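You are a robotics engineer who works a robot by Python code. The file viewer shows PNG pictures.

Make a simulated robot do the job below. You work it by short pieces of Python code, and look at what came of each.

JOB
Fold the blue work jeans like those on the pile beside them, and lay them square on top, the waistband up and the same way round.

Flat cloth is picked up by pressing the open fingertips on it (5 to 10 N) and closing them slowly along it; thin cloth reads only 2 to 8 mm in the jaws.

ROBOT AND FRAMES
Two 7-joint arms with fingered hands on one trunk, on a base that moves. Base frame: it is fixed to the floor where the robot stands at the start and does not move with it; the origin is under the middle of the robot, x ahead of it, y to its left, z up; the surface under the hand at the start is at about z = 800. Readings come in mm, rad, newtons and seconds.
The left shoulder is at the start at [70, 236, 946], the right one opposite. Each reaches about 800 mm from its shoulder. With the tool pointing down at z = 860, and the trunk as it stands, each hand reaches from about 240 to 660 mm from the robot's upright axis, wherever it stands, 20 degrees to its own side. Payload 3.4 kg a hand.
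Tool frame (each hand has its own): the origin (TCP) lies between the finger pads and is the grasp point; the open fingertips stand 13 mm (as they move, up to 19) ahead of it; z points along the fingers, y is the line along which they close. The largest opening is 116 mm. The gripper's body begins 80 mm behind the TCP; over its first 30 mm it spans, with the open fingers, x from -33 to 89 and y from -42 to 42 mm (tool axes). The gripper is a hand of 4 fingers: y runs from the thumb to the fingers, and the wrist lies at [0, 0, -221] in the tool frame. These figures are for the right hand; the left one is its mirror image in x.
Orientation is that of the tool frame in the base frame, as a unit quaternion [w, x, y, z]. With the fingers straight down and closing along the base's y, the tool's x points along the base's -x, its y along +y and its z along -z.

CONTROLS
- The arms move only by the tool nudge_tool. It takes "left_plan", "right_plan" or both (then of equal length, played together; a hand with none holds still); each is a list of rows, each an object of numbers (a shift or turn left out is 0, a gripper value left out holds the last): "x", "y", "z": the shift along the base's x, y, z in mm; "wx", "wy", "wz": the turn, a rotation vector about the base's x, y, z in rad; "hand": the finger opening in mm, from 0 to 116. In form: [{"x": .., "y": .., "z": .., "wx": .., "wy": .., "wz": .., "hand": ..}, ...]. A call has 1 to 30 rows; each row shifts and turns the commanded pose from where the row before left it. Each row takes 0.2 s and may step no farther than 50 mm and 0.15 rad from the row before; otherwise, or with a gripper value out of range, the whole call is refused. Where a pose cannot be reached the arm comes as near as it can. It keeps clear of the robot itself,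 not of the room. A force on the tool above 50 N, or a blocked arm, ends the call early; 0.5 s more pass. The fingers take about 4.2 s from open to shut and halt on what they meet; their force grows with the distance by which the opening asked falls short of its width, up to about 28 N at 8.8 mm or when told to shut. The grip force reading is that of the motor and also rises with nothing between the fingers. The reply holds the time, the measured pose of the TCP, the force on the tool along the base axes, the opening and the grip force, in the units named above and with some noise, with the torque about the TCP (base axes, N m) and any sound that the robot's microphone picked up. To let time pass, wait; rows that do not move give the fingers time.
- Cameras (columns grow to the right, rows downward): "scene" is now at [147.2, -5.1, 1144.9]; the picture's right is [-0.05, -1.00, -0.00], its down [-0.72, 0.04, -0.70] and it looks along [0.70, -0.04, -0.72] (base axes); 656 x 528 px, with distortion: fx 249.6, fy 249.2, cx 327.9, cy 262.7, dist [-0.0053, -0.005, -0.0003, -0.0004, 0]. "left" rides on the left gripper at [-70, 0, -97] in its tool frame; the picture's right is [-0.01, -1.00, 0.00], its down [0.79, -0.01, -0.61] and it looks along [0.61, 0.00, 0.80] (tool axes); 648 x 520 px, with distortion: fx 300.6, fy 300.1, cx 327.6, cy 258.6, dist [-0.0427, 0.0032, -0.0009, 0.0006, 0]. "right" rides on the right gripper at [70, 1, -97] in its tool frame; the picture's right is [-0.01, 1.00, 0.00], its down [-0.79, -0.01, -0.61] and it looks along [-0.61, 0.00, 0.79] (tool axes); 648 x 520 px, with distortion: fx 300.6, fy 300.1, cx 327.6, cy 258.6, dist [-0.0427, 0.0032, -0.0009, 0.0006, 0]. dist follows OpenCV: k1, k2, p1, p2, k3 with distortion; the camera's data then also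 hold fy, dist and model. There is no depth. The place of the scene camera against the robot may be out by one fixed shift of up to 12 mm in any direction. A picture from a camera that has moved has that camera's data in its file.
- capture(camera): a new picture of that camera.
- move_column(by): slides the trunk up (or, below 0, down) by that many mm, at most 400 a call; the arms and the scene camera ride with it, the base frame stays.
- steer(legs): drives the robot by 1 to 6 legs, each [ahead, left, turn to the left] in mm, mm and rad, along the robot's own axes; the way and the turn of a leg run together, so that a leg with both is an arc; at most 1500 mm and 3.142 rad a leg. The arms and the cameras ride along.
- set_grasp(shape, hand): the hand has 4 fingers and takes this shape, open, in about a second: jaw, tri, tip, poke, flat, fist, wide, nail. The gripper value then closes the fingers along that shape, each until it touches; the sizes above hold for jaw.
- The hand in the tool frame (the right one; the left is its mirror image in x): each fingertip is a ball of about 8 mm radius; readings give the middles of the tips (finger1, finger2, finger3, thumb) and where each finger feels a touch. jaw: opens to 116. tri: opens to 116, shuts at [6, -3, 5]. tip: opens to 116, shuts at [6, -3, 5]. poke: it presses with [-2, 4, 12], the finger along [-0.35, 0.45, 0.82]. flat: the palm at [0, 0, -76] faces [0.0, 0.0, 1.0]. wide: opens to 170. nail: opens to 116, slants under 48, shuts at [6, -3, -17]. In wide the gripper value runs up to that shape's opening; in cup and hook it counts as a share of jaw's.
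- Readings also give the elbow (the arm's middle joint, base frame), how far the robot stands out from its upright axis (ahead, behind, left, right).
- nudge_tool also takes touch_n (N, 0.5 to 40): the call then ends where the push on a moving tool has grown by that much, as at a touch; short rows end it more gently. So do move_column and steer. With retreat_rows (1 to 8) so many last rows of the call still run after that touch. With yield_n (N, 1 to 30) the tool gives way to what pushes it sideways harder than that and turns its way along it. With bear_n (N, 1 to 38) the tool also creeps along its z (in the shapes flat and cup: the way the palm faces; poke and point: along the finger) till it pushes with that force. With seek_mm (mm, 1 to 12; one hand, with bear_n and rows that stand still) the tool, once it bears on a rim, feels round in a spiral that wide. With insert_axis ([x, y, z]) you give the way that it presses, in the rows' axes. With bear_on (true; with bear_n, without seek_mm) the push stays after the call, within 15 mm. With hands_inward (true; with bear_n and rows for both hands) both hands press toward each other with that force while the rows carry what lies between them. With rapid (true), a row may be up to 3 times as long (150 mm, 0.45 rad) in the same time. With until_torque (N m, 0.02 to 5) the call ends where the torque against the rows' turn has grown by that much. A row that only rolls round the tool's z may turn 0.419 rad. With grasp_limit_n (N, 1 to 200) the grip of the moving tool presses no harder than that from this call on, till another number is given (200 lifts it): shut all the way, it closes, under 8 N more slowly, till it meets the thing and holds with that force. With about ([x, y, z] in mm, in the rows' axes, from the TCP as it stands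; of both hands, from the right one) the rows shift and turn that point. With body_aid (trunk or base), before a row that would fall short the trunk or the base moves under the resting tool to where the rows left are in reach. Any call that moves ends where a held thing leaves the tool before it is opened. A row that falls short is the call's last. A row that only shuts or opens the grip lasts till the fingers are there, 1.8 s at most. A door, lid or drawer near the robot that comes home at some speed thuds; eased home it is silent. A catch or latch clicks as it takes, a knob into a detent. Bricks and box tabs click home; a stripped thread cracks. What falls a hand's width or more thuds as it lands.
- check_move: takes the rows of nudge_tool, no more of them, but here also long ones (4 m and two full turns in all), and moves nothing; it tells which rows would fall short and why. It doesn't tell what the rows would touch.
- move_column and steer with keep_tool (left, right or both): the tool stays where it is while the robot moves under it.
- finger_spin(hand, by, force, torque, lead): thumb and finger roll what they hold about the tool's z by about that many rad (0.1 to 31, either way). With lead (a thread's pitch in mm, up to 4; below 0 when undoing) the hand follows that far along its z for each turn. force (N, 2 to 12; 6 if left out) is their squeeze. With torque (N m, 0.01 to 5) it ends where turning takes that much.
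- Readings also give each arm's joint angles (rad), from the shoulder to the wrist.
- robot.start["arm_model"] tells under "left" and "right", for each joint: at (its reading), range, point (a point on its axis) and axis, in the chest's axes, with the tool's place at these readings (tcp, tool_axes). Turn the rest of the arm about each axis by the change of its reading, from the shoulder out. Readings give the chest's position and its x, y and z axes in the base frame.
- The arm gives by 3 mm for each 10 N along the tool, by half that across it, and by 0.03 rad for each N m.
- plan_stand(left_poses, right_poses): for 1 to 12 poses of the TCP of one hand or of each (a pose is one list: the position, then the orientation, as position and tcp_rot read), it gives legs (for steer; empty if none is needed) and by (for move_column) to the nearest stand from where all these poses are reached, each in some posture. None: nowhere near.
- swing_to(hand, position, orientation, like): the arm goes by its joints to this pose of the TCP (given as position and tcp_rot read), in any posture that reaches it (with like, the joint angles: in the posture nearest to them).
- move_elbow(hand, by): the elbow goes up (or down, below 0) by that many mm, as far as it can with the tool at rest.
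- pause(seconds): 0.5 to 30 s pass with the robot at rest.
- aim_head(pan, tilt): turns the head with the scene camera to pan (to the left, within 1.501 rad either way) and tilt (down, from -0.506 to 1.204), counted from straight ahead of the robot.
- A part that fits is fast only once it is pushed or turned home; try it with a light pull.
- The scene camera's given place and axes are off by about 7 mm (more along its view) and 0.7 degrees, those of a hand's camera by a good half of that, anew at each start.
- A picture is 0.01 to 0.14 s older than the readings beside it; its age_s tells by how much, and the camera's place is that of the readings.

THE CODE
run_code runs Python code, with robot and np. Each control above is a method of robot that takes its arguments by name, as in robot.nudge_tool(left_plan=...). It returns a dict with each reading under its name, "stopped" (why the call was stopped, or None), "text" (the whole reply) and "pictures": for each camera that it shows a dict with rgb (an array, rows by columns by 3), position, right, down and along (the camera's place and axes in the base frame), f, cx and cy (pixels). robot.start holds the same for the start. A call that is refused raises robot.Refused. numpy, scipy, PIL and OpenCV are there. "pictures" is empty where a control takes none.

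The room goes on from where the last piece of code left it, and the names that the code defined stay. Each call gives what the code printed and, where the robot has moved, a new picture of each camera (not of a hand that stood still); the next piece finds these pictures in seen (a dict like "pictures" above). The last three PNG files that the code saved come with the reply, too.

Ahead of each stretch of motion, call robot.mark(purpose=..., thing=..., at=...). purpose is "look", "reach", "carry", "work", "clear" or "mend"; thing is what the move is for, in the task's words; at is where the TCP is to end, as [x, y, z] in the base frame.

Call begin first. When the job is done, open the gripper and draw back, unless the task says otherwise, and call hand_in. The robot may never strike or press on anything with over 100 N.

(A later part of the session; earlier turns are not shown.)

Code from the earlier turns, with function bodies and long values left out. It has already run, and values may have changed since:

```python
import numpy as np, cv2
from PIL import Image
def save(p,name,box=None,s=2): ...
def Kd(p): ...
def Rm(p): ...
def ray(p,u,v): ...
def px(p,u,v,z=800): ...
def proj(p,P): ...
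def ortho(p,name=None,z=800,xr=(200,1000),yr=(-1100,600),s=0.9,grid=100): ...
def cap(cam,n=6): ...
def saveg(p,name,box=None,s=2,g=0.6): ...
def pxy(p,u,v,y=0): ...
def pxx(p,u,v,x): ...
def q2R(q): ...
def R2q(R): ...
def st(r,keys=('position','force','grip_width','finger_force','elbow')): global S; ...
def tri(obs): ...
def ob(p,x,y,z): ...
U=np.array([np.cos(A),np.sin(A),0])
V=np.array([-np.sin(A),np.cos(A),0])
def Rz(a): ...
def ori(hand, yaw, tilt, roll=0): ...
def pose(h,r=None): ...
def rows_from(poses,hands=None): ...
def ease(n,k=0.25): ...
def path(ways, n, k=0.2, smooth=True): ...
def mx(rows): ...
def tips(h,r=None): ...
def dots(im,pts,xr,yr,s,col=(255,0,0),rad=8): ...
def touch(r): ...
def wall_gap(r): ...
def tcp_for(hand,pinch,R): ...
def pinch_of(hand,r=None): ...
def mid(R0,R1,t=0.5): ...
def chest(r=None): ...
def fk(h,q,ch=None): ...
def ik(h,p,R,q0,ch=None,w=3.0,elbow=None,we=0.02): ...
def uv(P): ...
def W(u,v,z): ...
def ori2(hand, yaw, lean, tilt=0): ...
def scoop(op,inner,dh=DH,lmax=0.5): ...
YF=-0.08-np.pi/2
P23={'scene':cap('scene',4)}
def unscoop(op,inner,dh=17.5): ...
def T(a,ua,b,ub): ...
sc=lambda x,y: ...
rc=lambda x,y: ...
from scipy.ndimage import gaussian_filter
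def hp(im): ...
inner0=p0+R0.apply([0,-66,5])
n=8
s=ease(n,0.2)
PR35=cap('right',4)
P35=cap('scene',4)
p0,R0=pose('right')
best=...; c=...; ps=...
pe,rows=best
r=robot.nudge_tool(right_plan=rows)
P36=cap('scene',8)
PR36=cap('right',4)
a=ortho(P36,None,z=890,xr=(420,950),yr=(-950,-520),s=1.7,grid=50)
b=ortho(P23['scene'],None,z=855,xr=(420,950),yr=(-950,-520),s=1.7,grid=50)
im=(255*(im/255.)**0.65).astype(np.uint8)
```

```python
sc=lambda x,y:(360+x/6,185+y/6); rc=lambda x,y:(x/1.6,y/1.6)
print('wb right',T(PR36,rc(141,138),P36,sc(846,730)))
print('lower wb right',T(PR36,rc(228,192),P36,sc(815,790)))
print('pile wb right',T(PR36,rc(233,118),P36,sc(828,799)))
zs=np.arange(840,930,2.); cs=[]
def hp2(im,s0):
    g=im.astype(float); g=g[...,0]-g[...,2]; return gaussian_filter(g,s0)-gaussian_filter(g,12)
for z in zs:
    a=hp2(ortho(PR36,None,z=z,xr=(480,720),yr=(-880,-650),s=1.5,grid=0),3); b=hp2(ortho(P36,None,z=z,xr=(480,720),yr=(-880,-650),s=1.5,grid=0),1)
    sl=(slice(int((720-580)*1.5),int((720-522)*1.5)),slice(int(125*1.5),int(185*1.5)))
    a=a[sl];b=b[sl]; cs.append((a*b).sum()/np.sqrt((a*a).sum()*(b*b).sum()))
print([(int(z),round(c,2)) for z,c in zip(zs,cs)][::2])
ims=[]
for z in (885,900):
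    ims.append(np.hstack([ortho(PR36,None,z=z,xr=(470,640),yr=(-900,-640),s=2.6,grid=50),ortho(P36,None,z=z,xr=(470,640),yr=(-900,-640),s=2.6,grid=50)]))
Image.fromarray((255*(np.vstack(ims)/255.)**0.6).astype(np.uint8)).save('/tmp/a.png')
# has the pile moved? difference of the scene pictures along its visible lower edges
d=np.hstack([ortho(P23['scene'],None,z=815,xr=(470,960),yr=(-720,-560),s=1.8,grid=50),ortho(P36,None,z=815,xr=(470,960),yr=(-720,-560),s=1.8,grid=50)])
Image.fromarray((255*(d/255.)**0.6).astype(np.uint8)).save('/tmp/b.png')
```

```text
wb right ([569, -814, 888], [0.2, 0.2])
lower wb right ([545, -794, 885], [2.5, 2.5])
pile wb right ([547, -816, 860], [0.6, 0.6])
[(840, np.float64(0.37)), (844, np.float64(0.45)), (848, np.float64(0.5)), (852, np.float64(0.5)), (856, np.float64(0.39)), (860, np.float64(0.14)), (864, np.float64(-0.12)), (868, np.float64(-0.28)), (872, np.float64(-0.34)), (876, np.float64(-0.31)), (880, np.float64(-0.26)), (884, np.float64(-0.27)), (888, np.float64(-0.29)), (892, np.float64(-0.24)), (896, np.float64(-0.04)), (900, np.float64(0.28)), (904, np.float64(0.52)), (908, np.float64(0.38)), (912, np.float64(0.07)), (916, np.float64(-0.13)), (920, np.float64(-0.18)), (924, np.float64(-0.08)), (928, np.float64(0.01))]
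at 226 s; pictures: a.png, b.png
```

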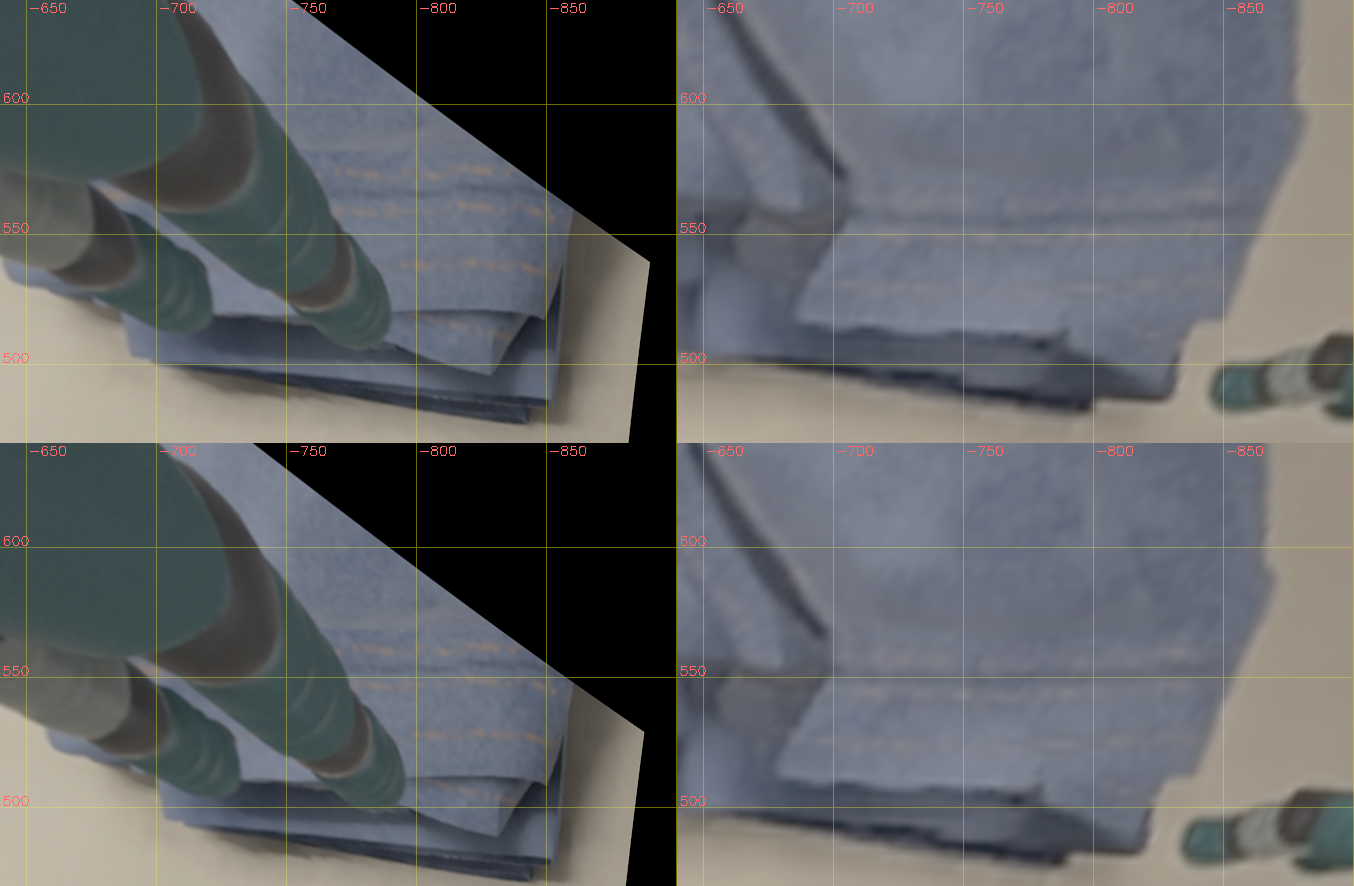

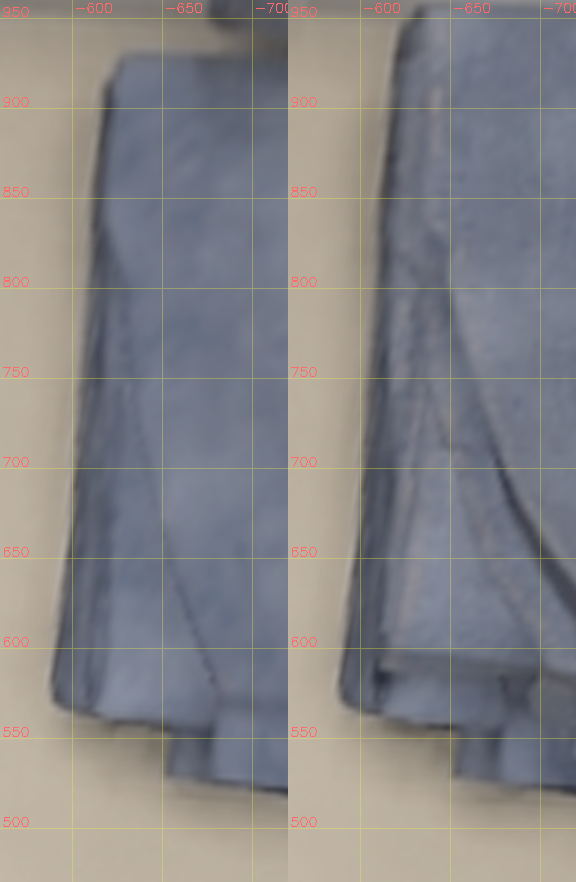

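Request:
hand_in()

```text
Handed in.
```

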